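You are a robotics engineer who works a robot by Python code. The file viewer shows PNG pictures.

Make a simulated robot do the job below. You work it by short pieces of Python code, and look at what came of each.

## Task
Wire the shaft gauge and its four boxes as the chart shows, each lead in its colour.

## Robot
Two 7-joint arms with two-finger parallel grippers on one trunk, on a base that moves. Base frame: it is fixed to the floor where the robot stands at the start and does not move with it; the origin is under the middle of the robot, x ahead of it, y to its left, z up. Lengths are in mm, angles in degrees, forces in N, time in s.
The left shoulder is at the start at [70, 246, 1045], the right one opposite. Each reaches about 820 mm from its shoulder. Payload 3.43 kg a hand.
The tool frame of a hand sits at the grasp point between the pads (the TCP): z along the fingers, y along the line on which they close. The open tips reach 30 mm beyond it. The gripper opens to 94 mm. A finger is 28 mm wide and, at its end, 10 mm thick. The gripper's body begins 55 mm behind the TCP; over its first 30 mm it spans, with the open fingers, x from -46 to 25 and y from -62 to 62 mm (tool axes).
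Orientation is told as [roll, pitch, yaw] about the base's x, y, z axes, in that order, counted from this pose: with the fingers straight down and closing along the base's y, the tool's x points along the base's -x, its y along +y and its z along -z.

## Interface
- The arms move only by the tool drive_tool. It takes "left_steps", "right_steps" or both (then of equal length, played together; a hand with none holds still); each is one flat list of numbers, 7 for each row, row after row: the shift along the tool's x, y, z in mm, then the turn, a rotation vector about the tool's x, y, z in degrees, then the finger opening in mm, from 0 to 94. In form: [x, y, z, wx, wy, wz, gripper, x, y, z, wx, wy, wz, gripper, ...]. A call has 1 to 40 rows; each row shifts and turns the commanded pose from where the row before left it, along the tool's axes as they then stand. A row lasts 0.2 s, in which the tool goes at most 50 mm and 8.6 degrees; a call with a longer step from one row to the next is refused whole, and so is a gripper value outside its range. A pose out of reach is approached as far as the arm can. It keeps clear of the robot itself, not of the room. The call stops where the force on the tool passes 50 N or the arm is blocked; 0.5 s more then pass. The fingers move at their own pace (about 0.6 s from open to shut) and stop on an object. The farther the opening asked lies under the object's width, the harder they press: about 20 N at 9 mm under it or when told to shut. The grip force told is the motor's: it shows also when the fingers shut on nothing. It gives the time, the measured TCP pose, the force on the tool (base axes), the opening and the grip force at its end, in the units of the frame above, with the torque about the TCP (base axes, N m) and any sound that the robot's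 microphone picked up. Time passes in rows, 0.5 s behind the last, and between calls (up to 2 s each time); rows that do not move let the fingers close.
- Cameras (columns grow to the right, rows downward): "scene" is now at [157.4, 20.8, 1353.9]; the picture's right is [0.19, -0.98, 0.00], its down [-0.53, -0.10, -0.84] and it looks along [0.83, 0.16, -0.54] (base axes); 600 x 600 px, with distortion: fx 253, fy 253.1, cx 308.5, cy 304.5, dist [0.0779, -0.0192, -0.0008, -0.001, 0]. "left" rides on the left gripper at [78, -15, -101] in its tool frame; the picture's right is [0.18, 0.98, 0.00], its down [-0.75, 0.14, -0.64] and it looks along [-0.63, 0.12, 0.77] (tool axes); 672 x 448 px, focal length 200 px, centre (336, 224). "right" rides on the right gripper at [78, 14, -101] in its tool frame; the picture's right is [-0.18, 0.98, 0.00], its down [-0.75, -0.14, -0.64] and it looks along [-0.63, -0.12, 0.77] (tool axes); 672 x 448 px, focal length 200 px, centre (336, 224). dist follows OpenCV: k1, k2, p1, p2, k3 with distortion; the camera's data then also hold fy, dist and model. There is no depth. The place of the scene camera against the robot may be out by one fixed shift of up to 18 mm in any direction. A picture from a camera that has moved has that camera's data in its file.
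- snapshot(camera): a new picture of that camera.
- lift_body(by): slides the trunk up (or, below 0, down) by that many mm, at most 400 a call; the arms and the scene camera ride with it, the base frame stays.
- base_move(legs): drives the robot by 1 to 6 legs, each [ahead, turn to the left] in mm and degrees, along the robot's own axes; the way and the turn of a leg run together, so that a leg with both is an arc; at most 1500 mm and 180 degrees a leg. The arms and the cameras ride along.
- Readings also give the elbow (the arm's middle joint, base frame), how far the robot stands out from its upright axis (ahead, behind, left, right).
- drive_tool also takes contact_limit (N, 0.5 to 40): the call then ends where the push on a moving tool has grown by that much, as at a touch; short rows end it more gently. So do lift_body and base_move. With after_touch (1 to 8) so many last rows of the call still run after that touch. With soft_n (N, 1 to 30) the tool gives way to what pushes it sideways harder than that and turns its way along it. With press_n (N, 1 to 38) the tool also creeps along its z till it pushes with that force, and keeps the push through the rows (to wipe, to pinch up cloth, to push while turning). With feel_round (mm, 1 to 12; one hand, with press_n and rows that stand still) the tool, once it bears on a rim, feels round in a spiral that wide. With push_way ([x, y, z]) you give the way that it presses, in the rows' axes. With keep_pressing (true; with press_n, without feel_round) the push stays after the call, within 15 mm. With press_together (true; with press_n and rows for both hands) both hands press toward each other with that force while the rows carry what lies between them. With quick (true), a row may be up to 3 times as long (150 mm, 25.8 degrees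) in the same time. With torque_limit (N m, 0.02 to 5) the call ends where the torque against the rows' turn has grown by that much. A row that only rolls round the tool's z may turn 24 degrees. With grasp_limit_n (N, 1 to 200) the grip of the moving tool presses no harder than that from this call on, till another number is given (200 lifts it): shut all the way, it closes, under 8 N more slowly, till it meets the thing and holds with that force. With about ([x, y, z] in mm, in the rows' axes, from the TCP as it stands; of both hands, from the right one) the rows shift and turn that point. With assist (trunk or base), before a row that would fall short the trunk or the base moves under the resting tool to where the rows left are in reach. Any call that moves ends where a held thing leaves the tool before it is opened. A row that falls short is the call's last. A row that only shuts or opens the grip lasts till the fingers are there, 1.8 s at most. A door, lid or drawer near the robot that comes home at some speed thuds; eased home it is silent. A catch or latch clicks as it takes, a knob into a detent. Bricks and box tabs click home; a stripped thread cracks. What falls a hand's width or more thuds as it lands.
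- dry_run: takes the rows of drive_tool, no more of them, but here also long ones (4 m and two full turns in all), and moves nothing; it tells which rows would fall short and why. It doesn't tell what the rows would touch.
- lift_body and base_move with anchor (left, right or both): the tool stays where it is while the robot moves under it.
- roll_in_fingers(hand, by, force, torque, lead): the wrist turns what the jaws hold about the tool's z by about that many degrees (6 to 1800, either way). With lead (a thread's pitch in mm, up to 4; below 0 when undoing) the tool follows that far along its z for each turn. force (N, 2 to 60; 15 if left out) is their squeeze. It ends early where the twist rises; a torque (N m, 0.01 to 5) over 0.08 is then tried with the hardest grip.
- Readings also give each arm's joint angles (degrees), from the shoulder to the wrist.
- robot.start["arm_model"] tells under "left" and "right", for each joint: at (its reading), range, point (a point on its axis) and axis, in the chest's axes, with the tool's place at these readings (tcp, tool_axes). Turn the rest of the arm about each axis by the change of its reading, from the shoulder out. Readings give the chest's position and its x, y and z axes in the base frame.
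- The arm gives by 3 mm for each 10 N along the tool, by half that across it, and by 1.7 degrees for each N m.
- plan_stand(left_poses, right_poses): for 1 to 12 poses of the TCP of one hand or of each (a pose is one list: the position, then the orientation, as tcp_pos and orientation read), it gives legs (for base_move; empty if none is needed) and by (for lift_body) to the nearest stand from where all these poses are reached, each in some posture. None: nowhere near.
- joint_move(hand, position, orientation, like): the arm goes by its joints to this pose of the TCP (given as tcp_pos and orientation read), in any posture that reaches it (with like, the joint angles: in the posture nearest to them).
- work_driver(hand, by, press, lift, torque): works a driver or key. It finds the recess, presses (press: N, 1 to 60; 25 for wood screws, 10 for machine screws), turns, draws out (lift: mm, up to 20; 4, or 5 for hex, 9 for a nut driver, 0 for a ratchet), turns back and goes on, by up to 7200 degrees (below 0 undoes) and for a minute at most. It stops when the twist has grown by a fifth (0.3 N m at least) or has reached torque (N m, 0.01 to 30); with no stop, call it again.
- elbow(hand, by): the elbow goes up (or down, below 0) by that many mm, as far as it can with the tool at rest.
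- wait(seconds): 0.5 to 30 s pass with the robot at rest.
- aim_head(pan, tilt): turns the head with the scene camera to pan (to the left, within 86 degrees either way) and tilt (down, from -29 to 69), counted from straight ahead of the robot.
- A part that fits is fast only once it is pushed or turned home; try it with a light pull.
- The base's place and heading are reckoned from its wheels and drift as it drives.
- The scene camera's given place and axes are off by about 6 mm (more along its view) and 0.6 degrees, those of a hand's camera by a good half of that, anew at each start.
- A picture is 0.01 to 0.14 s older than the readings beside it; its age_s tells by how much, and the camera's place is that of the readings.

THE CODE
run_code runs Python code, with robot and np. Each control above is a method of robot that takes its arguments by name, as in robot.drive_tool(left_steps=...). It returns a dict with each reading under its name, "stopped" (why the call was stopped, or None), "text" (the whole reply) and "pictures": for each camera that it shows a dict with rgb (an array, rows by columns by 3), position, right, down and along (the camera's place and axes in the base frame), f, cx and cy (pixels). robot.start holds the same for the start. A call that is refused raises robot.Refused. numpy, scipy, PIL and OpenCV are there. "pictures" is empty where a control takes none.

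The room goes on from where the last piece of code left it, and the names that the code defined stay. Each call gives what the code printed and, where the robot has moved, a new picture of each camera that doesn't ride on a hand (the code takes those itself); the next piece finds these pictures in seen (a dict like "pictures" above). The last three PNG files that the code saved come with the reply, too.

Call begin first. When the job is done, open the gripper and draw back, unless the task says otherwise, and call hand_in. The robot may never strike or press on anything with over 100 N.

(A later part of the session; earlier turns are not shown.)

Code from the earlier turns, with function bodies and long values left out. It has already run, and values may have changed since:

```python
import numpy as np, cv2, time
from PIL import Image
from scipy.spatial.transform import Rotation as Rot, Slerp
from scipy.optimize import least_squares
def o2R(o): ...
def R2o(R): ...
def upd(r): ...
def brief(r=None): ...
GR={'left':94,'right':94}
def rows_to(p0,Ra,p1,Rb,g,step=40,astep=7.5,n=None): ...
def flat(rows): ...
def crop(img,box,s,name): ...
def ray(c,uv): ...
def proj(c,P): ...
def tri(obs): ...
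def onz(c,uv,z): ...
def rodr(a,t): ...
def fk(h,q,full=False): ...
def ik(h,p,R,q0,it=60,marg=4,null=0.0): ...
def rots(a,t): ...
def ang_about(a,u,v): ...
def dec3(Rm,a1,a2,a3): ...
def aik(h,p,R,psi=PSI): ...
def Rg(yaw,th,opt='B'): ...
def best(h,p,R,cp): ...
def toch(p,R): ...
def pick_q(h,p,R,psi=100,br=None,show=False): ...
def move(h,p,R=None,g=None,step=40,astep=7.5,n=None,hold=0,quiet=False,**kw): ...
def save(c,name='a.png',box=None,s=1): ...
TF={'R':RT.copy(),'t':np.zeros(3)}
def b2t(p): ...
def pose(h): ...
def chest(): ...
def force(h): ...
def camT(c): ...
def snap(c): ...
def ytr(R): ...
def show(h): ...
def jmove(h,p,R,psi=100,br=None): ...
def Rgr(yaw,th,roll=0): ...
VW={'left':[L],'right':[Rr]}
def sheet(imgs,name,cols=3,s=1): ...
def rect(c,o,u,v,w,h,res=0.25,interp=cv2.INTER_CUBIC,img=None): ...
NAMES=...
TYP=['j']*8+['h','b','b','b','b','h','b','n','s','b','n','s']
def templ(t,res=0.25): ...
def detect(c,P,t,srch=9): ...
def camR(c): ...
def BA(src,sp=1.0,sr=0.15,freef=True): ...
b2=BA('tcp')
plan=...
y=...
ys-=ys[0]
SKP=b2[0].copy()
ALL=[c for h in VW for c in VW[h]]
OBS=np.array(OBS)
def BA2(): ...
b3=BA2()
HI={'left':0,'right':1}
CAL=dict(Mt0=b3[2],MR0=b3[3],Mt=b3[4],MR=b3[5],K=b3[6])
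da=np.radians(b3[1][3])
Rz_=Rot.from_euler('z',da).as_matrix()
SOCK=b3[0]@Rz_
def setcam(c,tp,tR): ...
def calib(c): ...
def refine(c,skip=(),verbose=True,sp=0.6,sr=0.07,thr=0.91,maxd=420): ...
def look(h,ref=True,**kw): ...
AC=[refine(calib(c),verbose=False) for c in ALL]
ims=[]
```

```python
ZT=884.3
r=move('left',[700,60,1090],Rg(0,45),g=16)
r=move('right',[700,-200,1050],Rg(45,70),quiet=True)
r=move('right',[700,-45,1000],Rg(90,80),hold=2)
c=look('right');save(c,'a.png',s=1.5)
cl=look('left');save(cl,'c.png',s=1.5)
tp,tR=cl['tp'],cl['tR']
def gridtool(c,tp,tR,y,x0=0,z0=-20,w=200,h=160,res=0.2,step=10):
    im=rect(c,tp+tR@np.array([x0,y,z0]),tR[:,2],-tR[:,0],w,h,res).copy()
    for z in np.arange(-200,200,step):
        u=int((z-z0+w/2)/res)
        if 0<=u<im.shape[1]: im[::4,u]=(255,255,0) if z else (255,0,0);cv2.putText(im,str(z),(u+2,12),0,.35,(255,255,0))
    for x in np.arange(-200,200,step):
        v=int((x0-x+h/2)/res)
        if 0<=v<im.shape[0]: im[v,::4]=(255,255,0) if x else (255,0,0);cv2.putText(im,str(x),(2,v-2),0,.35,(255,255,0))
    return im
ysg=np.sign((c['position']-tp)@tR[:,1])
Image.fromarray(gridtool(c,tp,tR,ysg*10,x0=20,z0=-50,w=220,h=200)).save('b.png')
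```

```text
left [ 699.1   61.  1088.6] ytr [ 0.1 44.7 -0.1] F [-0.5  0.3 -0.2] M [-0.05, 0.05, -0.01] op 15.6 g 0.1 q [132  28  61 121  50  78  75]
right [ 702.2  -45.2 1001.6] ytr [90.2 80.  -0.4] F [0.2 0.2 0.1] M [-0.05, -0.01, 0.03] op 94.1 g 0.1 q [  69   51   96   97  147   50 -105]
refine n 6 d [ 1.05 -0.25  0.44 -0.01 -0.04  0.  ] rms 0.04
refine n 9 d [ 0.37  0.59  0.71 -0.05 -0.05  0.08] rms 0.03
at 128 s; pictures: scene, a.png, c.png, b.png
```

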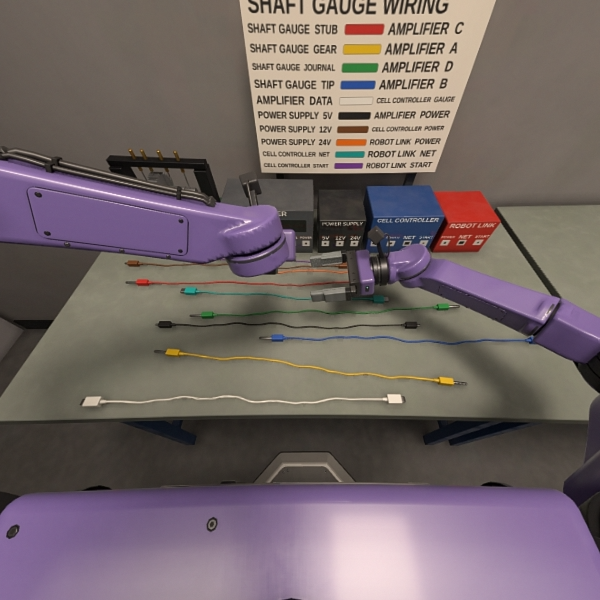

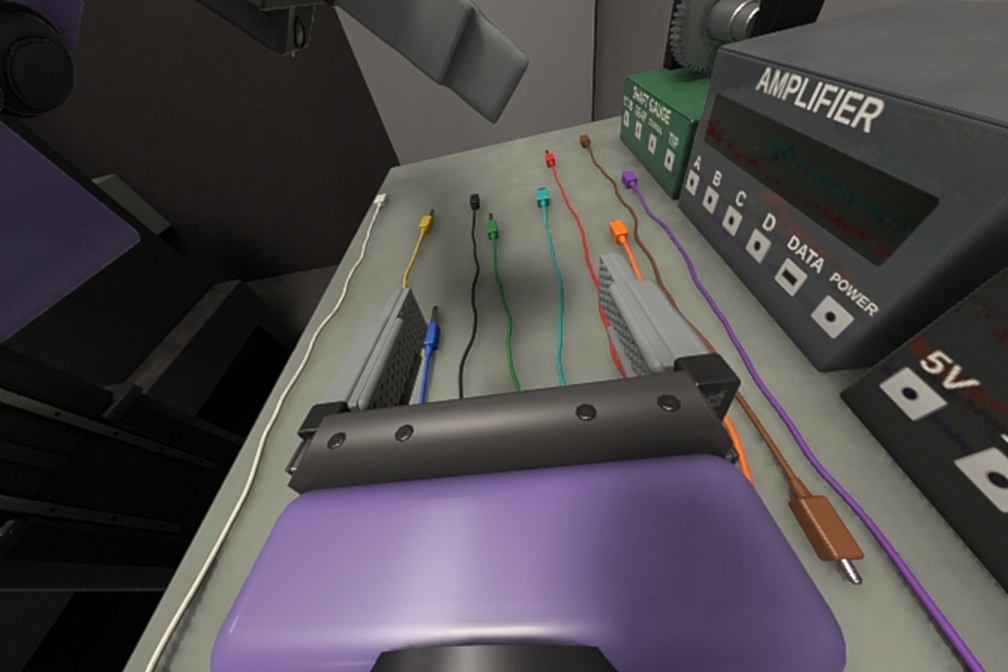

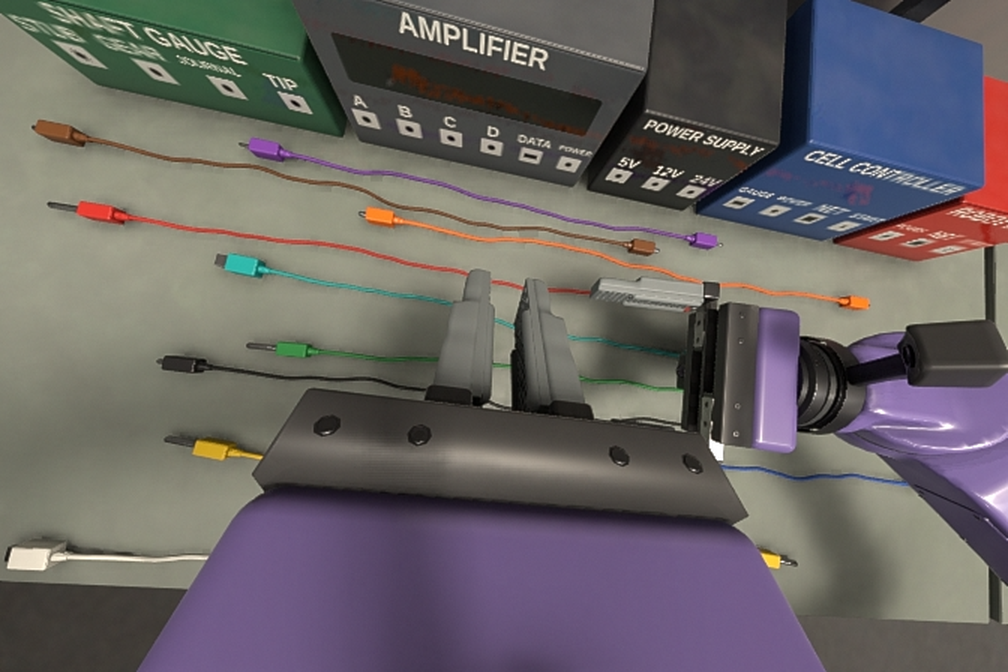

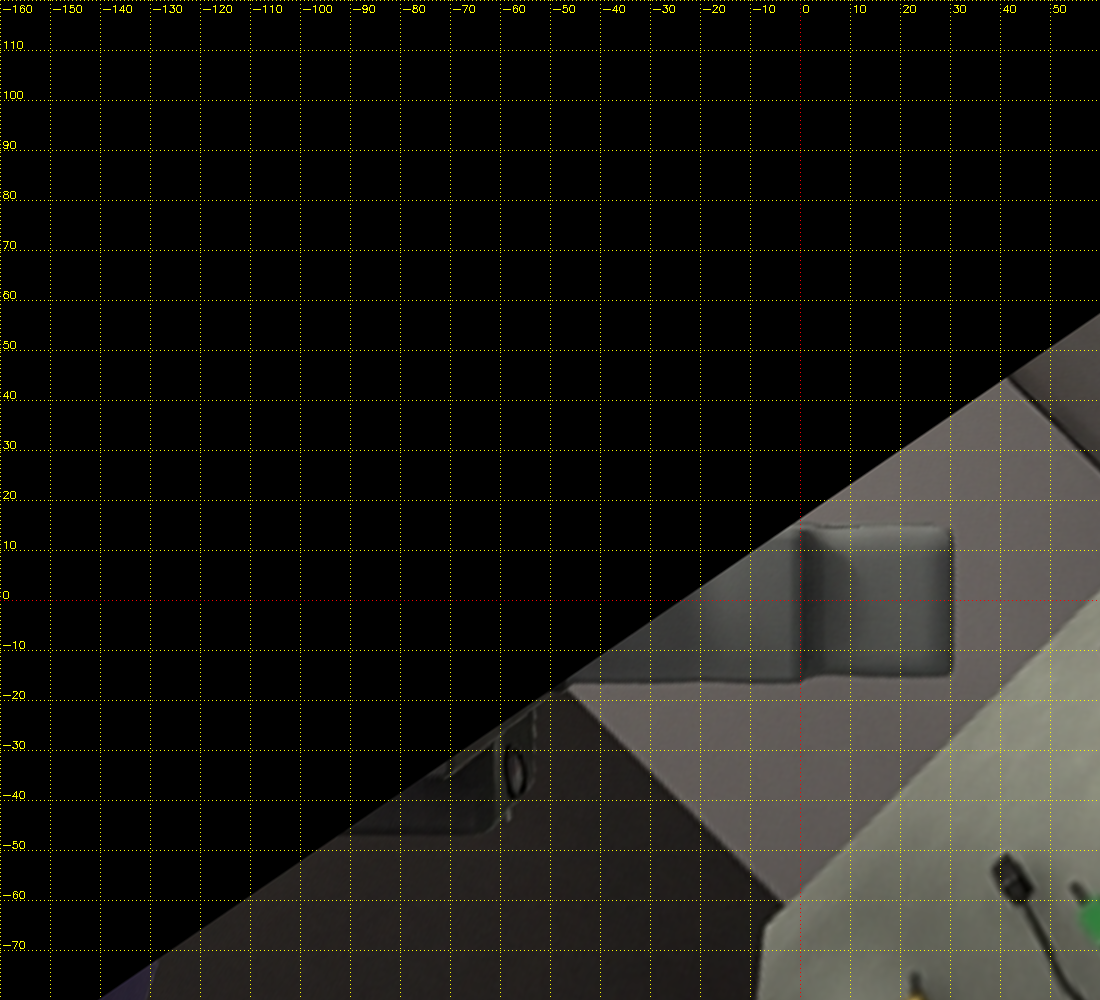

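```python
r=move('right',[700,-250,1080],Rg(30,60),quiet=True)
r=move('left',[680,300,1120],Rg(0,50),g=94,quiet=True)
r=move('right',[680,-300,1120],Rg(0,50),hold=1)
def topmap(cs,name='a.png',z=None,x=(430,930),y=(-640,640),res=1.0,grid=50,sel=None):
    z=ZT+5 if z is None else z
    o=[(x[0]+x[1])/2,(y[0]+y[1])/2,z];w=y[1]-y[0];h=x[1]-x[0]
    im=rect(cs,o,[0,-1,0],[-1,0,0],w,h,res).copy()
    for Y in np.arange(np.ceil(y[0]/grid)*grid,y[1],grid):
        u=int((y[1]-Y)/res)
        if u<im.shape[1]: im[::6,u]=(255,255,0);cv2.putText(im,'%d'%Y,(u+2,10),0,.35,(255,255,0))
    for X in np.arange(np.ceil(x[0]/grid)*grid,x[1],grid):
        v=int((x[1]-X)/res)
        if v<im.shape[0]: im[v,::6]=(255,255,0);cv2.putText(im,'%d'%X,(2,v-2),0,.35,(255,255,0))
    if name: Image.fromarray(im).save(name)
    return im
sc=snap('scene');cl=look('left');cr=look('right')
sheet([topmap(sc,None),topmap(cl,None),topmap(cr,None)],'a.png',cols=1)
```

```text
right [ 678.7 -299.3 1117.5] ytr [ 0.1 49.7 -0.4] F [-0.2 -0.1  0. ] M [0.01, 0.02, 0.01] op 94.1 g 0.0 q [117  89  79 137  40  80  32]
refine n 3 d [-0.12  0.76 -0.01  0.04  0.01  0.02] rms 0.01
refine n 2 d [ 0.56  1.33  0.53  0.03 -0.05  0.08] rms 0.04
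at 134 s; pictures: scene, a.png
```

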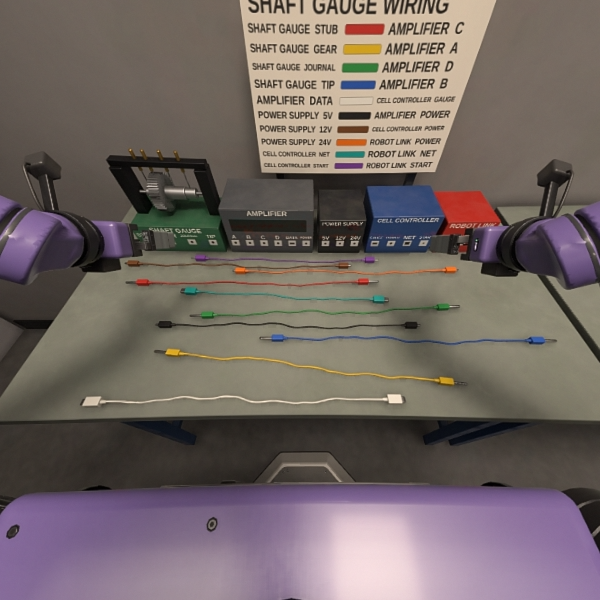

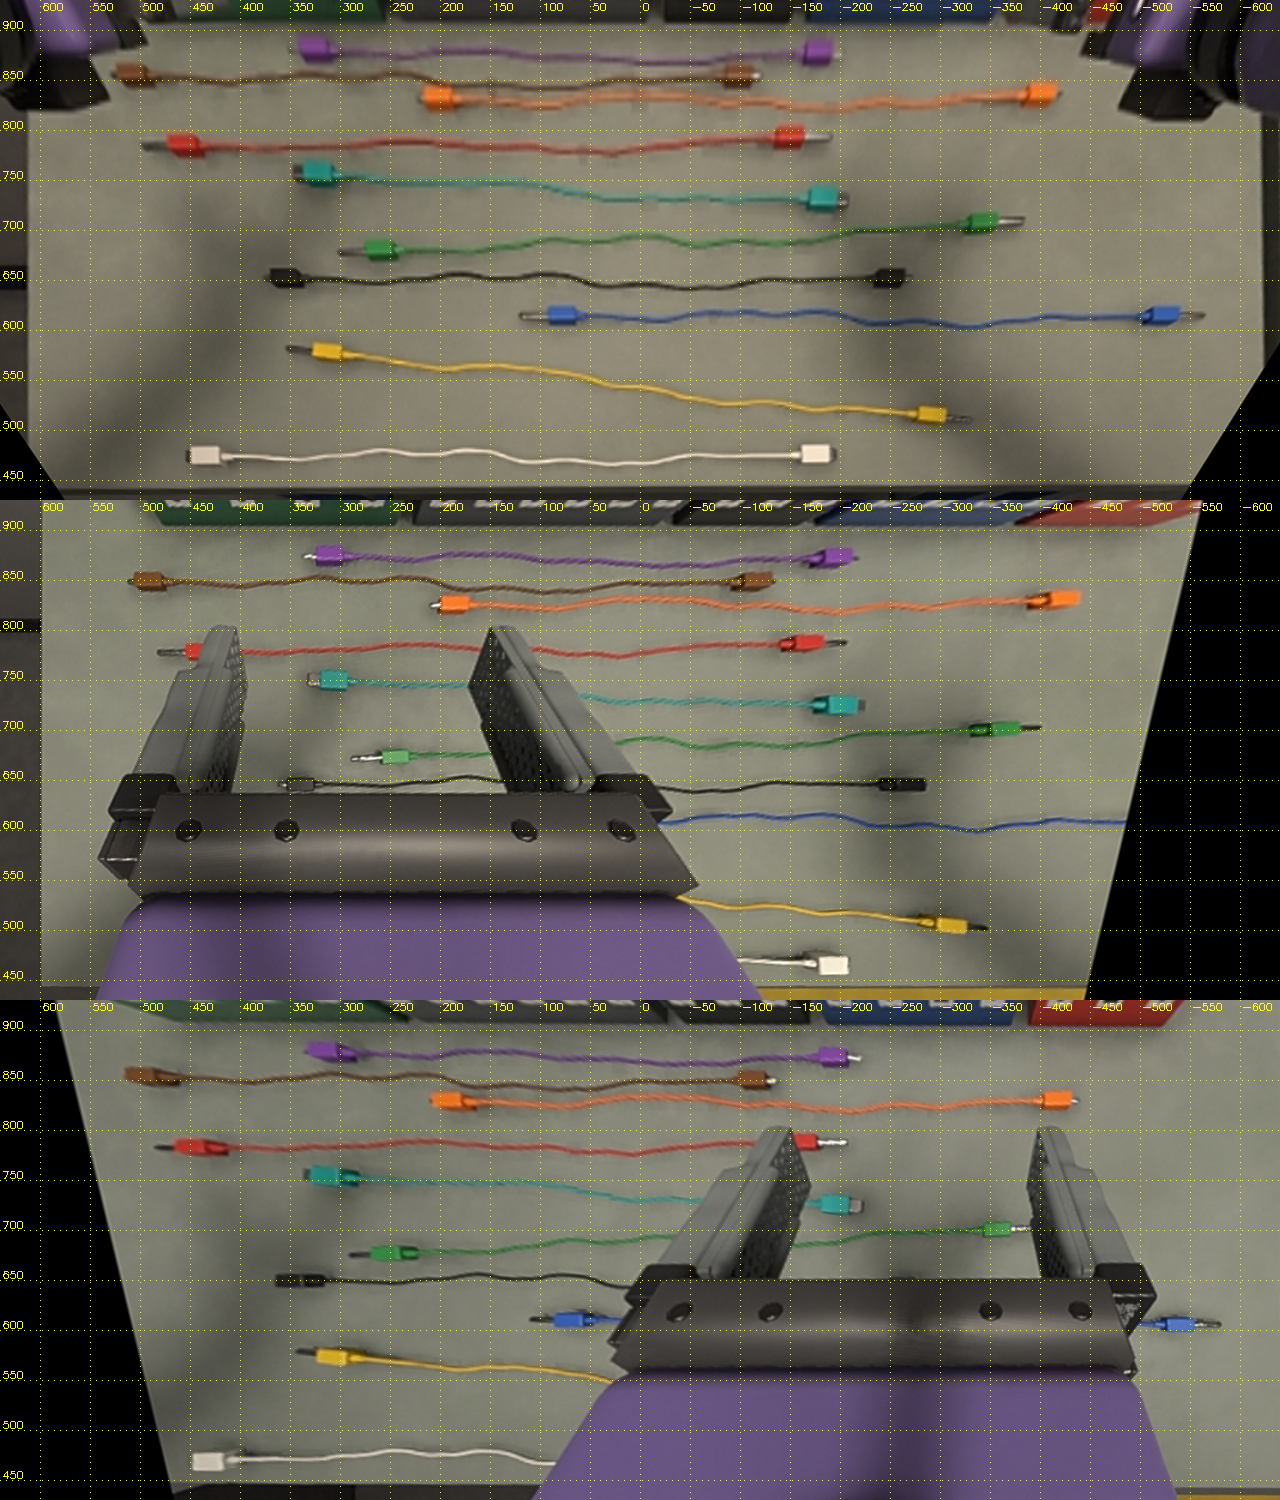

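```python
PL={'purple':[[876,315,90],[874,-193,-90]],'brown':[[850,492,90],[850,-112,-90]],'orange':[[828,188,90],[830,-415,-90]],'red':[[780,442,90],[789,-162,-90]],'teal':[[751,308,88],[727,-197,-92]],'green':[[674,246,92],[702,-357,-88]],'black':[[648,340,90],[648,-262,-90]],'blue':[[610,65,90],[607,-538,-90]],'yellow':[[574,305,83],[506,-303,-95]],'white':[[468,430,90],[467,-190,-90]]}
CU={}
r=move('left',[840,315,ZT+110],Rg(0,50),quiet=True)
r=move('left',[850,315,ZT+62],Rg(0,50),hold=1);CU['purple']=[look('left')]
r=move('left',[765,450,ZT+62],Rg(0,45),hold=1);CU['red']=[look('left')]
r=move('left',[830,490,ZT+62],Rg(0,45),hold=1);CU['brown']=[look('left')]
r=move('left',[735,315,ZT+62],Rg(0,45),hold=1);CU['teal']=[look('left')]
r=move('left',[735,315,ZT+110],Rg(0,45),quiet=True)
ims=[]
for k in CU:
    x,y,_=PL[k][0];ims.append(topmap(CU[k][0],None,z=ZT+12,x=(x-22,x+22),y=(y-45,y+55),res=0.125,grid=10))
sheet(ims,'a.png',cols=2)
```

```text
left [850.3 314.3 946. ] ytr [-0.  50.1 -0.1] F [ 0.7 -0.6  0.3] M [0.01, -0.02, 0.02] op 93.3 g 0.1 q [111  54  46  97  33  37  68]
refine n 8 d [ 0.49  0.1  -0.1  -0.02 -0.   -0.03] rms 0.04
left [769.1 450.4 945.5] ytr [-0.2 44.9 -0.1] F [ 0.1 -0.2 -0.4] M [0.0, -0.01, 0.0] op 93.3 g 0.1 q [131  80  31 104  55  35  30]
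refine n 6 d [-0.45 -0.87  0.47 -0.05 -0.01  0.01] rms 0.02
left [828.9 488.3 947.1] ytr [ 0.3 44.8 -0.1] F [0.1 0.1 0.2] M [-0.02, 0.02, -0.02] op 93.3 g 0.0 q [121  66  34  84  83  25  15]
refine n 5 d [-0.5   0.87  0.85 -0.04 -0.01 -0.08] rms 0.02
left [733.8 316.7 947.1] ytr [ 0.2 45.   0.2] F [-0.7 -1.1 -0.2] M [0.04, 0.01, 0.01] op 93.3 g 0.0 q [126  72  36 122  28  50  61]
refine n 6 d [ 0.03 -0.44  0.65 -0.02 -0.02  0.  ] rms 0.03
at 142 s; pictures: scene, a.png
```

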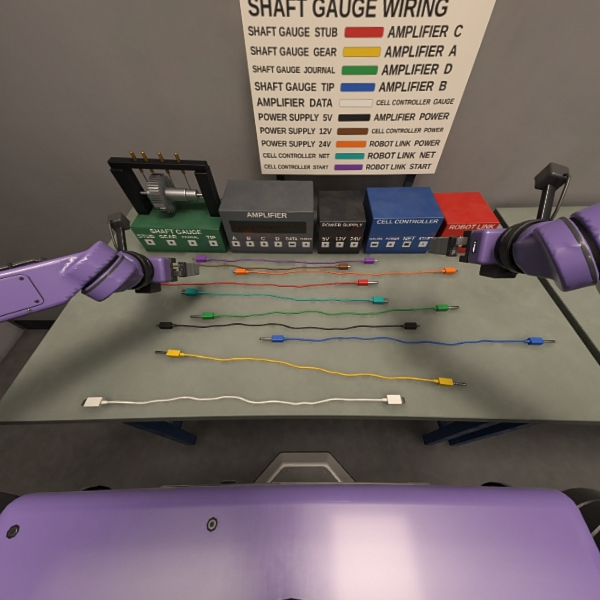

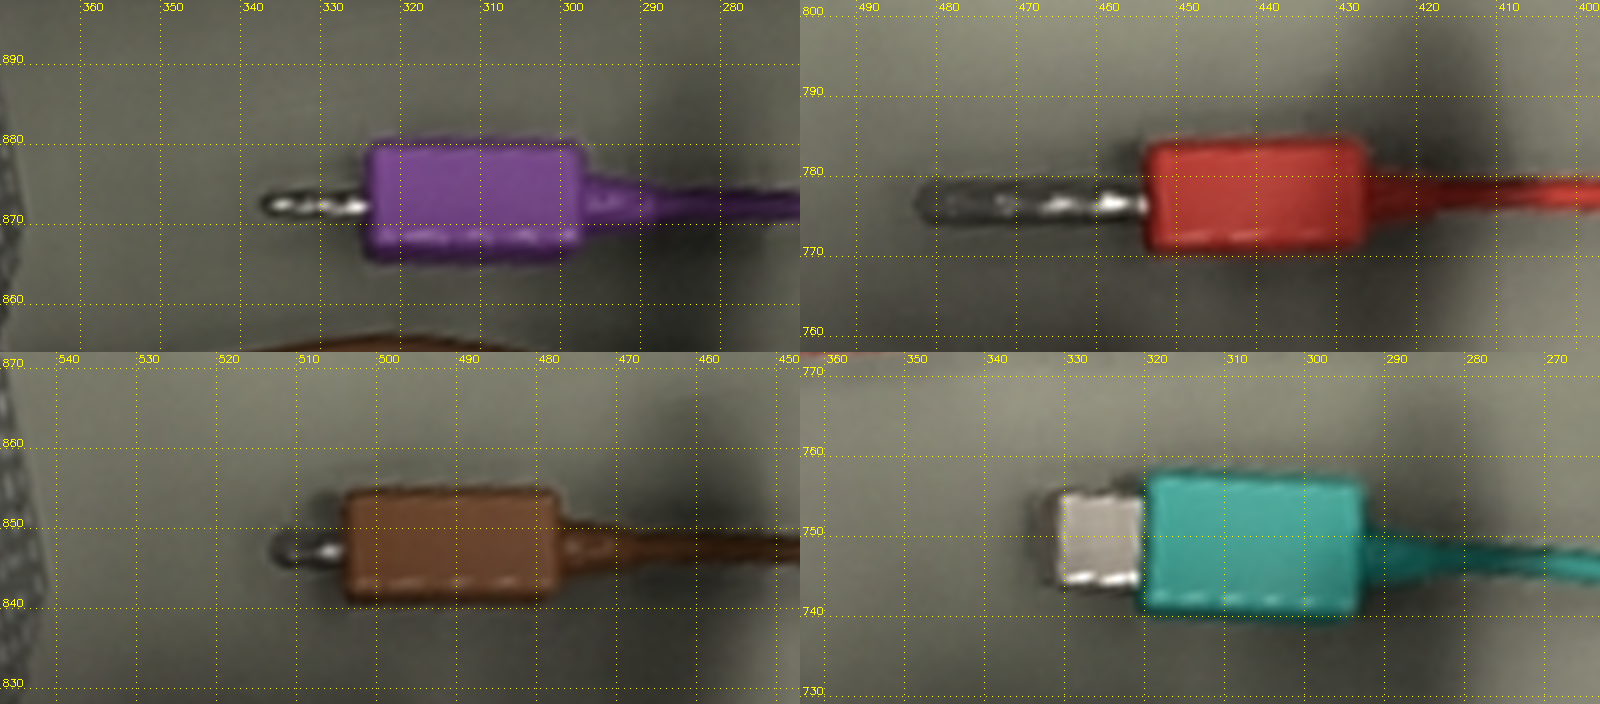

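```python
from scipy.spatial import ConvexHull
KIND={'purple':'s','brown':'b','orange':'b','black':'b','red':'j','green':'j','blue':'j','yellow':'j','teal':'n','white':'h'}
DIM={'s':dict(L=28,W=14,H=12,pl=14,pw=3.5,ph=3.5),'b':dict(L=28,W=14,H=12,pl=9.5,pw=5.5,ph=5.5),'j':dict(L=28,W=14,H=12,pl=30,pw=6.35,ph=6.35),'n':dict(L=28,W=18,H=14,pl=14,pw=11.7,ph=8),'h':dict(L=28,W=19,H=11,pl=8,pw=12,ph=4.5)}
def Rp(yaw,pitch=0,roll=0): return Rot.from_euler('ZYX',[yaw,-pitch,roll],degrees=True).as_matrix()   # pitch>0: tip up
def hull2(uv):
    uv=np.asarray(uv,float);i=cv2.convexHull(uv.astype(np.float32),returnPoints=False)[:,0];return uv[i]
def sdf(poly,G):
    a=poly;b=np.roll(poly,-1,0);e=b-a;l=np.linalg.norm(e,axis=1);k=l>1e-6;a=a[k];e=e[k]/l[k,None]
    n=np.stack([e[:,1],-e[:,0]],1)
    if ((poly.mean(0)-a)*n).sum(1).mean()>0: n=-n
    return (G@n.T-(a*n).sum(1)).max(1)
def cov(poly,G,s=0.3): return 1/(1+np.exp(np.clip(sdf(poly,G)/s,-30,30)))
_t=np.linspace(0,2*np.pi,12,endpoint=False)
def ring(x,r): return np.stack([np.full(12,x),r*np.cos(_t),r*np.sin(_t)],1)
def rring(x,w,h): return np.array([[x,w/2,h/2],[x,-w/2,h/2],[x,-w/2,-h/2],[x,w/2,-h/2]])
def parts(k,D=None):
    D=D or DIM[k];L,W,H=D['L']/2,D['W']/2,D['H']/2;b=0.7
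    S=np.array([[i,j,l] for i in(1,-1) for j in(1,-1) for l in(1,-1)])
    body=np.vstack([S*[L,W-b,H-b],S*[L-b,W,H-b],S*[L-b,W-b,H]])
    e=L+D['pl']
    if k in'sbj': r=D['pw']/2;pin=np.vstack([ring(L,r),ring(e-r*.8,r),ring(e,r*.5)])
    else: pin=np.vstack([rring(L,D['pw'],D['ph']),rring(e-2,D['pw'],D['ph']),rring(e,D['pw']-2,D['ph']-2)])
    rel=np.vstack([ring(-L,3.6),ring(-L-9,2.3)])
    return body,pin,rel,(L,W,H)
def finger_polys(c):
    out=[];o=c['op']/2
    for s in(1,-1):
        for z0,z1,t in((0,30.3,10.5),(-55,1,17)):
            P=np.array([[x,s*y,z] for x in(-14.8,14.8) for y in(o-0.3,o+t) for z in(z0,z1)])
            out.append(hull2(proj(c,c['tp']+P@c['tR'].T)))
    P=np.array([[x,y,z] for x in(-46,25) for y in(-62,62) for z in(-55,-70)]);out.append(hull2(proj(c,c['tp']+P@c['tR'].T)))
    return out
def roi(c,k,p,R,m=3.5,fingers=True,extra=None):
    body,pin,rel,_=parts(k);H,W=c['rgb'].shape[:2]
    hb=hull2(proj(c,p+body@R.T));hp=hull2(proj(c,p+pin@R.T))
    al=np.vstack([hb,hp]);lo=np.maximum(np.floor(al.min(0)-m-1),0).astype(int);hi=np.minimum(np.ceil(al.max(0)+m+1),[W-1,H-1]).astype(int)
    if (hi<=lo).any(): return None
    U,V=np.meshgrid(np.arange(lo[0],hi[0]+1),np.arange(lo[1],hi[1]+1));G=np.stack([U.ravel(),V.ravel()],1).astype(float)
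    keep=(sdf(hb,G)<m)|(sdf(hp,G)<m)
    if fingers and 'tp' in c:
        for f in finger_polys(c): keep&=sdf(f,G)>0.8
    for f in (extra or []): keep&=sdf(f,G)>0.8
    G=G[keep]
    if len(G)<30: return None
    return G,c['rgb'][G[:,1].astype(int),G[:,0].astype(int)].astype(float)
def synth(c,k,p,R,G,I,D=None):
    body,pin,rel,(L,W,H)=parts(k,D);cam=R.T@(c['position']-p)
    pr=lambda P:hull2(proj(c,p+P@R.T))
    cb=cov(pr(body),G);cp=cov(pr(pin),G);cr=cov(pr(rel),G)
    if cam[0]>L: cb=cb*(1-cp)
    else: cp=cp*(1-cb)
    if cam[0]<-L: cb=cb*(1-cr)
    else: cr=cr*(1-cb)
    # body faces
    w=[];hs=np.array([L,W,H])
    for ax in range(3):
        if abs(cam[ax])>hs[ax]:
            o=[i for i in range(3) if i!=ax];P=np.zeros((4,3));P[:,ax]=np.sign(cam[ax])*hs[ax];P[:,o[0]]=np.array([1,1,-1,-1])*hs[o[0]];P[:,o[1]]=np.array([1,-1,-1,1])*hs[o[1]]
            w.append(-sdf(pr(P),G)/0.5)
    w=np.array(w);w=np.exp(w-w.max(0));w/=w.sum(0)
    g=(G-G.mean(0))/(G.std(0).max());bg=np.clip(1-cb-cp-cr,0,1);x,y=g.T
    A=np.stack([cb*f for f in w]+[cb*x,cb*y,cp,cp*x,cp*y,cr,bg,bg*x,bg*y,bg*x*y,bg*x*x,bg*y*y],1)
    sol=np.linalg.solve(A.T@A+1e-3*np.eye(A.shape[1]),A.T@I);E=A@sol-I
    lum=E.mean(1,keepdims=True);wl=CW.get('lum',0.5)
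    return (((E-lum)+wl*lum)*(1-0.6*cp[:,None])).ravel()
CW={'lum':0.5}
def fitplug(cs,col,p,ypr,free='xyw',dims=(),iters=3,m0=6,prior=None,verbose=True,extra=None):
    k=KIND[col];CW['lum']=1.0 if col in('black','white') else 0.45
    idx=['xyzwpr'.index(f) for f in free];x=np.r_[p,ypr].astype(float);D=dict(DIM[k])
    for it in range(iters):
        m=m0 if it==0 else 3.0
        rs=[(c,roi(c,k,x[:3],Rp(*x[3:]),m,extra=(extra or {}).get(c['name']))) for c in cs];rs=[(c,r) for c,r in rs if r is not None]
        d0=np.array([D[n] for n in dims],float)
        def f(v):
            xx=x.copy();xx[idx]+=v[:len(idx)]-1;DD=dict(D);DD.update(zip(dims,d0+v[len(idx):]-1))
            return np.concatenate([synth(c,k,xx[:3],Rp(*xx[3:]),*r,DD) for c,r in rs])
        s=least_squares(f,np.ones(len(idx)+len(dims)),loss='soft_l1',f_scale=6,diff_step=0.03,max_nfev=25,xtol=1e-3)
        x[idx]+=s.x[:len(idx)]-1;D.update(zip(dims,d0+s.x[len(idx):]-1))
    rms=np.sqrt(np.mean(s.fun**2))
    if verbose: print(col,'pose',x,'rms %.1f'%rms,{n:round(D[n],1) for n in dims})
    return x,D,rms
def overlay(c,col,x,size=60,s=6,D=None,center=None,more=()):
    k=KIND[col];body,pin,rel,(L,W,H)=parts(k,D);p,R=x[:3],Rp(*x[3:])
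    uv=proj(c,p+R[:,0]*DIM[k]['pl']/2 if center is None else center)[0];o=np.round(uv-size/2).astype(int)
    im=np.array(Image.fromarray(c['rgb']).crop((o[0],o[1],o[0]+size,o[1]+size)).resize((size*s,size*s),Image.BICUBIC))
    for P in(body,pin):
        q=(hull2(proj(c,p+P@R.T))-o+.5)*s-.5
        cv2.polylines(im,[np.round(q*8).astype(np.int32)],True,(255,255,0) if col!='yellow' else (0,0,255),1,cv2.LINE_AA,3)
    for P in more:
        q=(proj(c,P)[0]-o+.5)*s-.5;cv2.drawMarker(im,tuple(int(v) for v in np.round(q)),(0,255,255),cv2.MARKER_CROSS,10,1)
    return im
def visible(c,P,maxd=260):
    if np.linalg.norm(P-c['position'])>maxd or (P-c['position'])@c['along']<30: return False
    uv=proj(c,P);H,W=c['rgb'].shape[:2]
    if not(25<uv[0,0]<W-25 and 20<uv[0,1]<280): return False
    return all(sdf(f,uv)[0]>18 for f in finger_polys(c))
ims=[];t0=time.time()
for col,p0 in(('purple',[872.5,310.5,ZT+6]),('red',[777,440,ZT+6]),('brown',[848,490.5,ZT+6]),('teal',[749,306.5,ZT+7])):
    p0=np.array(p0);cs=[c for c in AC+sum(CU.values(),[]) if visible(c,p0,240) and c.get('nob',0)>2];cs=sorted(cs,key=lambda c:np.linalg.norm(c['position']-p0))[:7]
    x,D,_=fitplug(cs,col,p0,[90,0,0],free='xyzw',dims=('L','W','H','pl'),m0=4,iters=2);print(len(cs),time.time()-t0)
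    ims+=[overlay(c,col,x,90,3,D) for c in (cs*5)[:5]]
sheet(ims,'a.png',cols=5)
```

```text
purple pose [880.71 307.59 863.52  89.86   0.     0.  ] rms 4.4 {'L': np.float64(30.4), 'W': np.float64(14.4), 'H': np.float64(11.5), 'pl': np.float64(18.1)}
1 0.15149307250976562
red pose [778.13 439.3  887.95  90.98   0.     0.  ] rms 5.4 {'L': np.float64(27.3), 'W': np.float64(13.3), 'H': np.float64(12.3), 'pl': np.float64(30.2)}
2 0.5250916481018066
brown pose [849.11 490.31 887.02  90.26   0.     0.  ] rms 4.8 {'L': np.float64(27.2), 'W': np.float64(13.6), 'H': np.float64(12.0), 'pl': np.float64(9.8)}
2 1.1991944313049316
teal pose [749.4  306.   887.84  87.23   0.     0.  ] rms 4.5 {'L': np.float64(27.7), 'W': np.float64(17.2), 'H': np.float64(11.9), 'pl': np.float64(184.6)}
5 3.898561477661133
at 142 s; pictures: a.png
```

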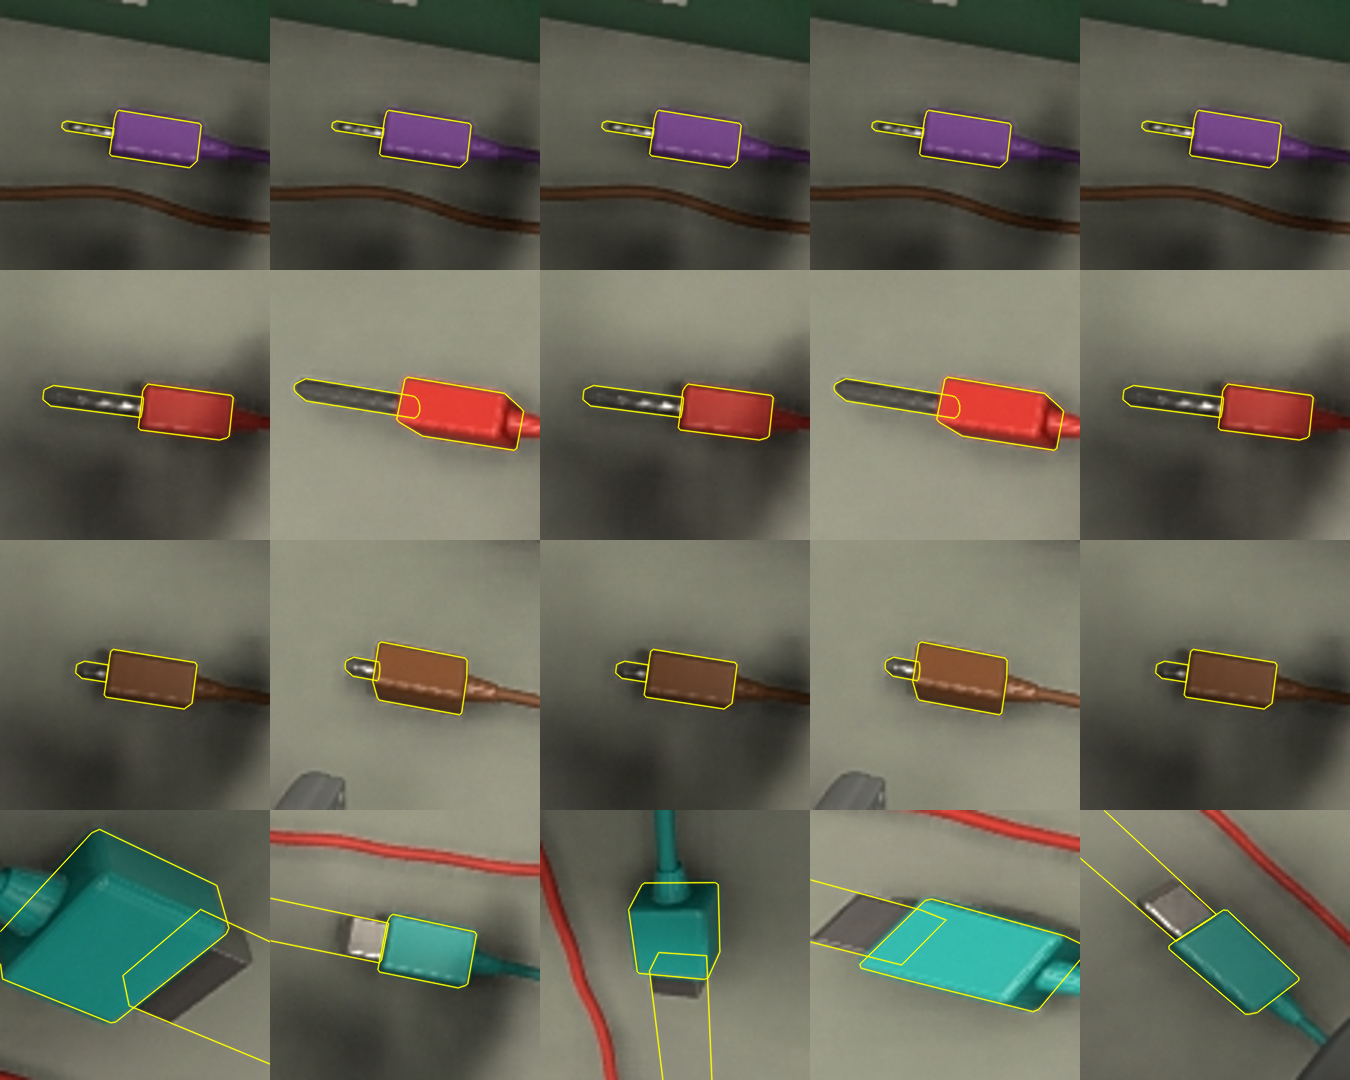

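```python
POOL=[c for c in AC+sum(CU.values(),[]) if c.get('nob',0)>2]
for col,p0,yw in(('purple',[873,310.5,888],90),('red',[778,439.5,888],90),('brown',[849,490.5,888],90),('teal',[749.4,306,888],87),('orange',[828,186,888],90),('purple',[874,-193,888],-90),('teal',[727,-197,888],-91),('brown',[850,-112,888],-90)):
    p0=np.array(p0,float);cs=[c for c in POOL if visible(c,p0,300)];cs=sorted(cs,key=lambda c:np.linalg.norm(c['position']-p0))[:9]
    x,D,_=fitplug(cs,col,p0,[yw,0,0],m0=6,iters=1,verbose=False)
    x,D,_=fitplug(cs,col,x[:3],x[3:],free='xyzw',dims=('L','W','H')+(('pl',) if col!='teal' else ()),m0=3,iters=2);print(len(cs))
def rel(h,d,g=None,n=1,hold=0,rv=(0,0,0),quiet=False,**kw):
    "shift by d (table axes), turn by rv (table axes, deg), from the commanded pose"
    if g is not None: GR[h]=g
    p,R=pose(h);Rb=Rot.from_rotvec(np.radians(rv)).as_matrix()@R
    n=max(n,int(np.ceil(np.linalg.norm(d)/45)),int(np.ceil(np.linalg.norm(rv)/8)))
    rows=rows_to(p,R,p+np.array(d,float),Rb,GR[h],n=n)+[[0]*6+[GR[h]]]*hold
    r=upd(robot.drive_tool(**{h+'_steps':flat(rows)},**kw))
    for k in r:
        if 'reach' in k or 'sound' in k or 'heard' in k or 'microphone' in k: print('!!',k,r[k])
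    if r['stopped']: print('!! stopped:',r['stopped'])
    if not quiet: show(h)
    return r
r=move('left',[700,480,ZT+90],Rg(0,45),g=14)
r=move('left',[700,480,ZT+38],Rg(0,45),hold=2)
r=rel('left',[0,0,-16],n=16,contact_limit=2.5)
print(r['text'])
c=look('left');print(c['tp'],ytr(c['tR']))
r=rel('left',[0,0,60])
```

```text
purple pose [874.5  310.04 887.19  91.61   0.     0.  ] rms 6.0 {'L': np.float64(27.2), 'W': np.float64(13.6), 'H': np.float64(12.1), 'pl': np.float64(13.1)}
9
red pose [778.33 439.48 887.38  91.09   0.     0.  ] rms 7.0 {'L': np.float64(27.5), 'W': np.float64(13.3), 'H': np.float64(12.3), 'pl': np.float64(30.4)}
3
brown pose [848.97 490.24 887.21  89.95   0.     0.  ] rms 4.7 {'L': np.float64(27.5), 'W': np.float64(13.4), 'H': np.float64(12.5), 'pl': np.float64(9.7)}
5
teal pose [749.47 306.09 887.62  87.29   0.     0.  ] rms 4.9 {'L': np.float64(27.8), 'W': np.float64(17.2), 'H': np.float64(11.9)}
6
orange pose [825.52 186.46 887.73  90.9    0.     0.  ] rms 7.2 {'L': np.float64(27.3), 'W': np.float64(13.8), 'H': np.float64(11.5), 'pl': np.float64(9.6)}
9
purple pose [ 872.09 -193.7   887.5   -91.95    0.      0.  ] rms 5.4 {'L': np.float64(26.8), 'W': np.float64(14.1), 'H': np.float64(11.6), 'pl': np.float64(12.9)}
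8
teal pose [ 724.21 -197.06  888.29  -92.7     0.      0.  ] rms 4.2 {'L': np.float64(27.3), 'W': np.float64(17.3), 'H': np.float64(11.9)}
4
brown pose [ 848.88 -113.67  887.01  -90.27    0.      0.  ] rms 6.0 {'L': np.float64(27.0), 'W': np.float64(13.9), 'H': np.float64(11.7), 'pl': np.float64(10.6)}
8
left [699.  482.  973.4] ytr [-0.1 45.4 -0.1] F [-0.2  0.1 -0.5] M [0.02, -0.02, 0.03] op 13.4 g 0.1 q [138 108  40 115  49  57   2]
left [701.6 480.7 923. ] ytr [-0.  44.9 -0.3] F [-0.3  0.4 -0.2] M [0.01, 0.03, 0.02] op 13.4 g 0.1 q [138 106  31 113  47  48   8]
!! stopped: stopped in row 16 (left hand): the force on the tool changed by as much as was asked; the commanded pose now lies on the row's line, as far along as the tool got
left [700.2 479.7 911.1] ytr [ 0.1 44.9 -0.3] F [0.3 0.8 0.8] M [0.03, -0.03, 0.03] op 13.3 g 0.2 q [139 105  29 112  47  46  10]
time_s: 147.9
left_tcp_pos: [638.5, 559.2, 911.1]
left_orientation: [-0.4, 44.9, -173.4]
left_contact_force: [0.2, 0.8, 0.8]
left_moment: [0.03, -0.03, 0.03]
left_opening: 13.3
left_grasp_force: 0.2
left_joint angles: [138.7, 105.3, 28.9, 111.8, 46.7, 45.5, 10.2]
left_elbow: [173.6, 555.0, 1100.8]
right_tcp_pos: [709.3, -216.8, 1117.2]
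right_orientation: [-0.5, 49.8, -173.4]
right_contact_force: [0.3, -0.7, 0.3]
right_moment: [-0.01, 0.0, -0.03]
right_opening: 94.1
right_grasp_force: 0.1
right_joint angles: [116.6, 88.6, 79.1, 137.5, 40.3, 80.5, 31.5]
right_elbow: [360.9, -492.8, 1174.3]
left joints allow a turn about the tool's z of: [190.0, -190.0]
trunk travel left (down, up): [-744.0, 96.0]
robot x, y, heading: [193.7, 24.0, 6.9]
stands out: [540.0, 272.0, 596.0, 602.0]
chest position: [192.0, 23.3, 1164.0]
chest axes: [[0.9925, 0.1226, 0.0001], [-0.1226, 0.9925, 0.0], [-0.0001, 0.0, 1.0]]
head pan, tilt: [0.0, 55.0]
stopped in row 16 (left hand): the force on the tool changed by as much as was asked; the commanded pose now lies on the row's line, as far along as the tool got
refine: no sockets
[700.09 479.63 911.12] [ 0.02 44.87 -0.26]
left [701.8 478.7 970.5] ytr [ 0.  44.8 -0.2] F [ 0.1  0.5 -0.7] M [0.01, -0.03, 0.01] op 13.4 g 0.2 q [138 106  40 115  49  56   3]
at 149 s; pictures: scene
```

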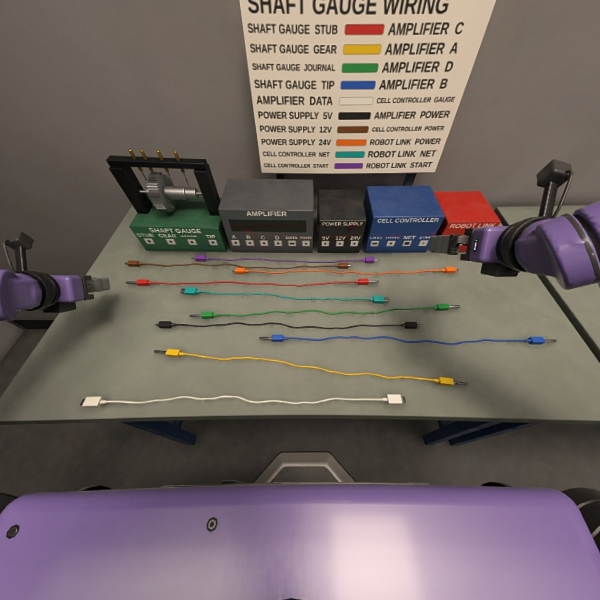

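```python
ZT=881.5;ZG=ZT+30.0
for k in 'sbj': DIM[k].update(L=27.4,W=13.6,H=12)
DIM['s']['pl']=13.3;DIM['b']['pl']=9.8;DIM['j']['pl']=30.3;DIM['n'].update(L=27.6,W=17.3,H=12,pl=13)
def frontmap(c,y,z=(870,1100),X=909.5,res=0.5,grid=20):
    im=rect(c,[X,(y[0]+y[1])/2,(z[0]+z[1])/2],[0,-1,0],[0,0,-1],y[1]-y[0],z[1]-z[0],res).copy()
    for Y in np.arange(np.ceil(y[0]/grid/2)*grid*2,y[1],grid*2):
        u=int((y[1]-Y)/res)
        if u<im.shape[1]: im[::6,u]=(255,255,0);cv2.putText(im,'%d'%Y,(u+2,10),0,.35,(255,255,0))
    for Z in np.arange(np.ceil(z[0]/grid)*grid,z[1],grid):
        v=int((z[1]-Z)/res)
        if v<im.shape[0]: im[v,::6]=(255,255,0);cv2.putText(im,'%d'%Z,(2,v-2),0,.35,(255,255,0))
    return im
sheet([frontmap(AC[10],(-100,520)),frontmap(AC[30],(-560,60))],'a.png',cols=1)
# gripper body seen from its own camera, on the plane x=25
c=CU['teal'][0];tp,tR=c['tp'],c['tR']
im=rect(c,tp+tR@np.array([25,0,-70.]),tR[:,1],-tR[:,2],180,90,0.2).copy()
for y in range(-80,81,10): u=int((y+90)*5);im[::4,u]=(255,255,0);cv2.putText(im,str(y),(u+2,12),0,.35,(255,255,0))
for z in range(-110,-29,10): v=int((-25-z)*5);im[v,::4]=(255,255,0);cv2.putText(im,str(z),(2,v-2),0,.35,(255,255,0))
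Image.fromarray(im).save('b.png')
print('post foot',onz(AC[0],[(356,117.5),(377,120),(200,84),(224,87)],951.5))
```

```text
post foot [[994.51 269.69 951.5 ]
 [999.88 235.63 951.5 ]
 [993.91 495.09 951.5 ]
 [999.13 464.8  951.5 ]]
at 149 s; pictures: a.png, b.png
```

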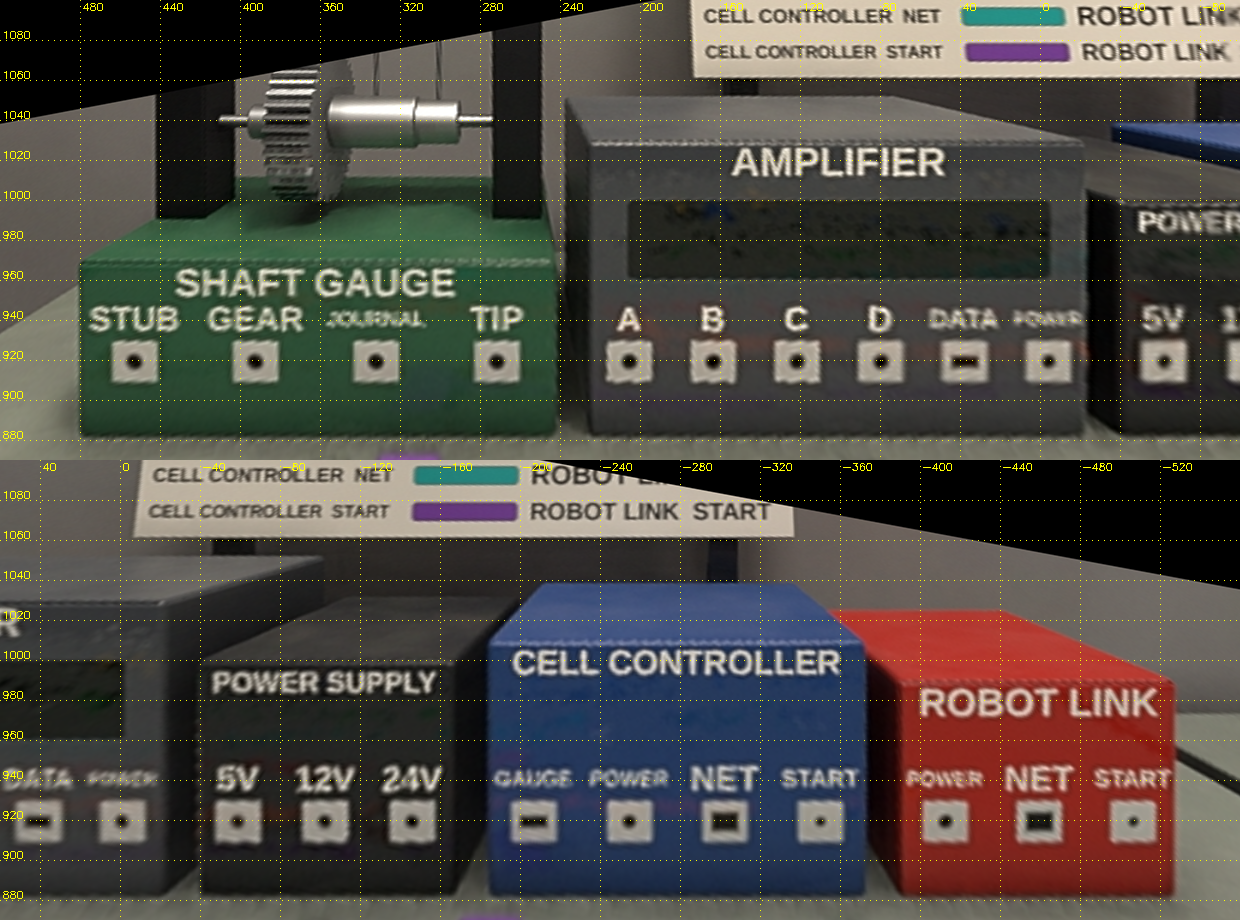

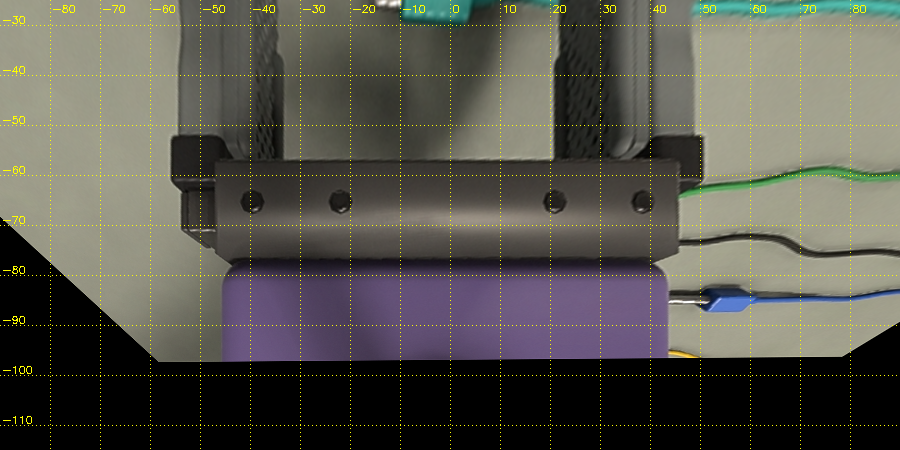

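```python
BOX=[(908.5,241,482,972),(935,241,482,1140),(908.5,-24,227,1032),(908.5,-169,-38,1002),(908.5,-374,-183,1012),(908.5,-529,-388,992)]
def handpts(h,o):
    P=[[x,s*y,z] for s in(1,-1) for x in(-13.5,13.5) for y,z in((o/2,29.3),(o/2+10,29),(o/2+17,0),(o/2+18,-55))]
    P+=[[x,y,z] for x in(-46,25) for y in(-50,0,50) for z in(-56,-100)]
    P+=[[45*np.cos(t),45*np.sin(t),z] for t in _t for z in(-110,-150)]+[[60*np.cos(t),60*np.sin(t),-190] for t in _t]
    i=HI[h];cm=CAL['Mt'][i];Rm=CAL['MR'][i]
    P+=[list(cm+Rm@np.array([a,b,c_])) for a in(-25,25) for b in(-25,25) for c_ in(3,-45)]
    return np.array(P,float)
def clear(h,p,R,o):
    P=p+handpts(h,o)@R.T;d=1e9
    for X,ya,yb,zt in BOX:
        q=np.stack([X-P[:,0],np.maximum(ya-P[:,1],P[:,1]-yb),P[:,2]-zt],1)
        dd=np.where((q>0).any(1),np.linalg.norm(np.maximum(q,0),axis=1),q.max(1));d=min(d,dd.min())
    return d,P[:,2].min()-ZT
def pathclear(h,p0,Ra,p1,Rb,o):
    rv=Rot.from_matrix(Ra.T@Rb).as_rotvec()
    return np.min([clear(h,p0+(p1-p0)*t,Ra@Rot.from_rotvec(rv*t).as_matrix(),o) for t in np.linspace(0.05,1,20)],0)
def go(h,p,R=None,g=None,minbox=1.5,mintab=-0.5,**kw):
    p0,Ra=pose(h);R=Ra if R is None else R;p=np.array(p,float);o=GR[h] if g is None else g
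    cb,ct=pathclear(h,p0,Ra,p,R,max(o,14))
    if cb<minbox or ct<mintab: raise RuntimeError('too close: box %.1f table %.1f'%(cb,ct))
    if np.linalg.norm(p-p0)>30 or Rot.from_matrix(Ra.T@R).magnitude()>0.15:
        rows=rows_to(p0,Ra,p,R,o)
        d=robot.dry_run(**{h+'_steps':flat(rows)})
        if 'would fall short' in d['text']: raise RuntimeError(d['text'])
    return move(h,p,R,g,**kw)
def dirv(yaw): return np.array([np.cos(np.radians(yaw)),np.sin(np.radians(yaw)),0])
def lowc(th): return 14*np.sin(np.radians(th))+30*np.cos(np.radians(th))-1.1
def grasp_pose(col,x,th=45,psi=None,gap=1.5):
    psi=x[3] if psi is None else psi
    up=14*np.cos(np.radians(th))+30*np.sin(np.radians(th))-1.1
    p=np.array([x[0],x[1],ZT+lowc(th)])+dirv(psi)*(DIM[KIND[col]]['L']/2-gap-up)
    return p,Rg(psi,th)
def hover(h,col,g,th=45,psi=None,dz=40,op=40,name='a.png',via=True):
    x=np.array([g[0],g[1],ZT+6,g[2],0,0.]);p,R=grasp_pose(col,x,th,psi)
    p0,Ra=pose(h)
    if via:
        if p0[2]<ZT+95: go(h,[p0[0],p0[1],ZT+100],quiet=True)
        go(h,p+[0,0,max(dz,75)],R,g=op,quiet=True)
    go(h,p+[0,0,dz],R,g=op,hold=1)
    c=look(h);x,_,rms=fitplug([c],col,x[:3],x[3:])
    Image.fromarray(np.hstack([c['rgb'],overlay(c,col,x,112,4)])).save(name)
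    return x,c
x=np.array([874.5,310,ZT+6,91.6,0,0]);p,R=grasp_pose('purple',x,55,70);print(p,clear('left',p,R,30))
x,c=hover('left','purple',[874.5,310,91.6],th=55,psi=70,dz=25,op=32)
```

```text
[867.9  291.86 909.08] (np.float64(4.402898374832375), np.float64(-0.28892047240969987))
left [866.8 292.6 934.5] ytr [70.2 54.8  0.1] F [-0.2 -0.5 -0.3] M [0.02, -0.01, 0.02] op 31.5 g 0.1 q [100  13  46  59  39 100  90]
refine n 2 d [ 0.95 -0.02  0.39  0.01 -0.01 -0.03] rms 0.00
purple pose [874.41 310.07 887.5   89.75   0.     0.  ] rms 3.1 {}
at 153 s; pictures: scene, a.png
```

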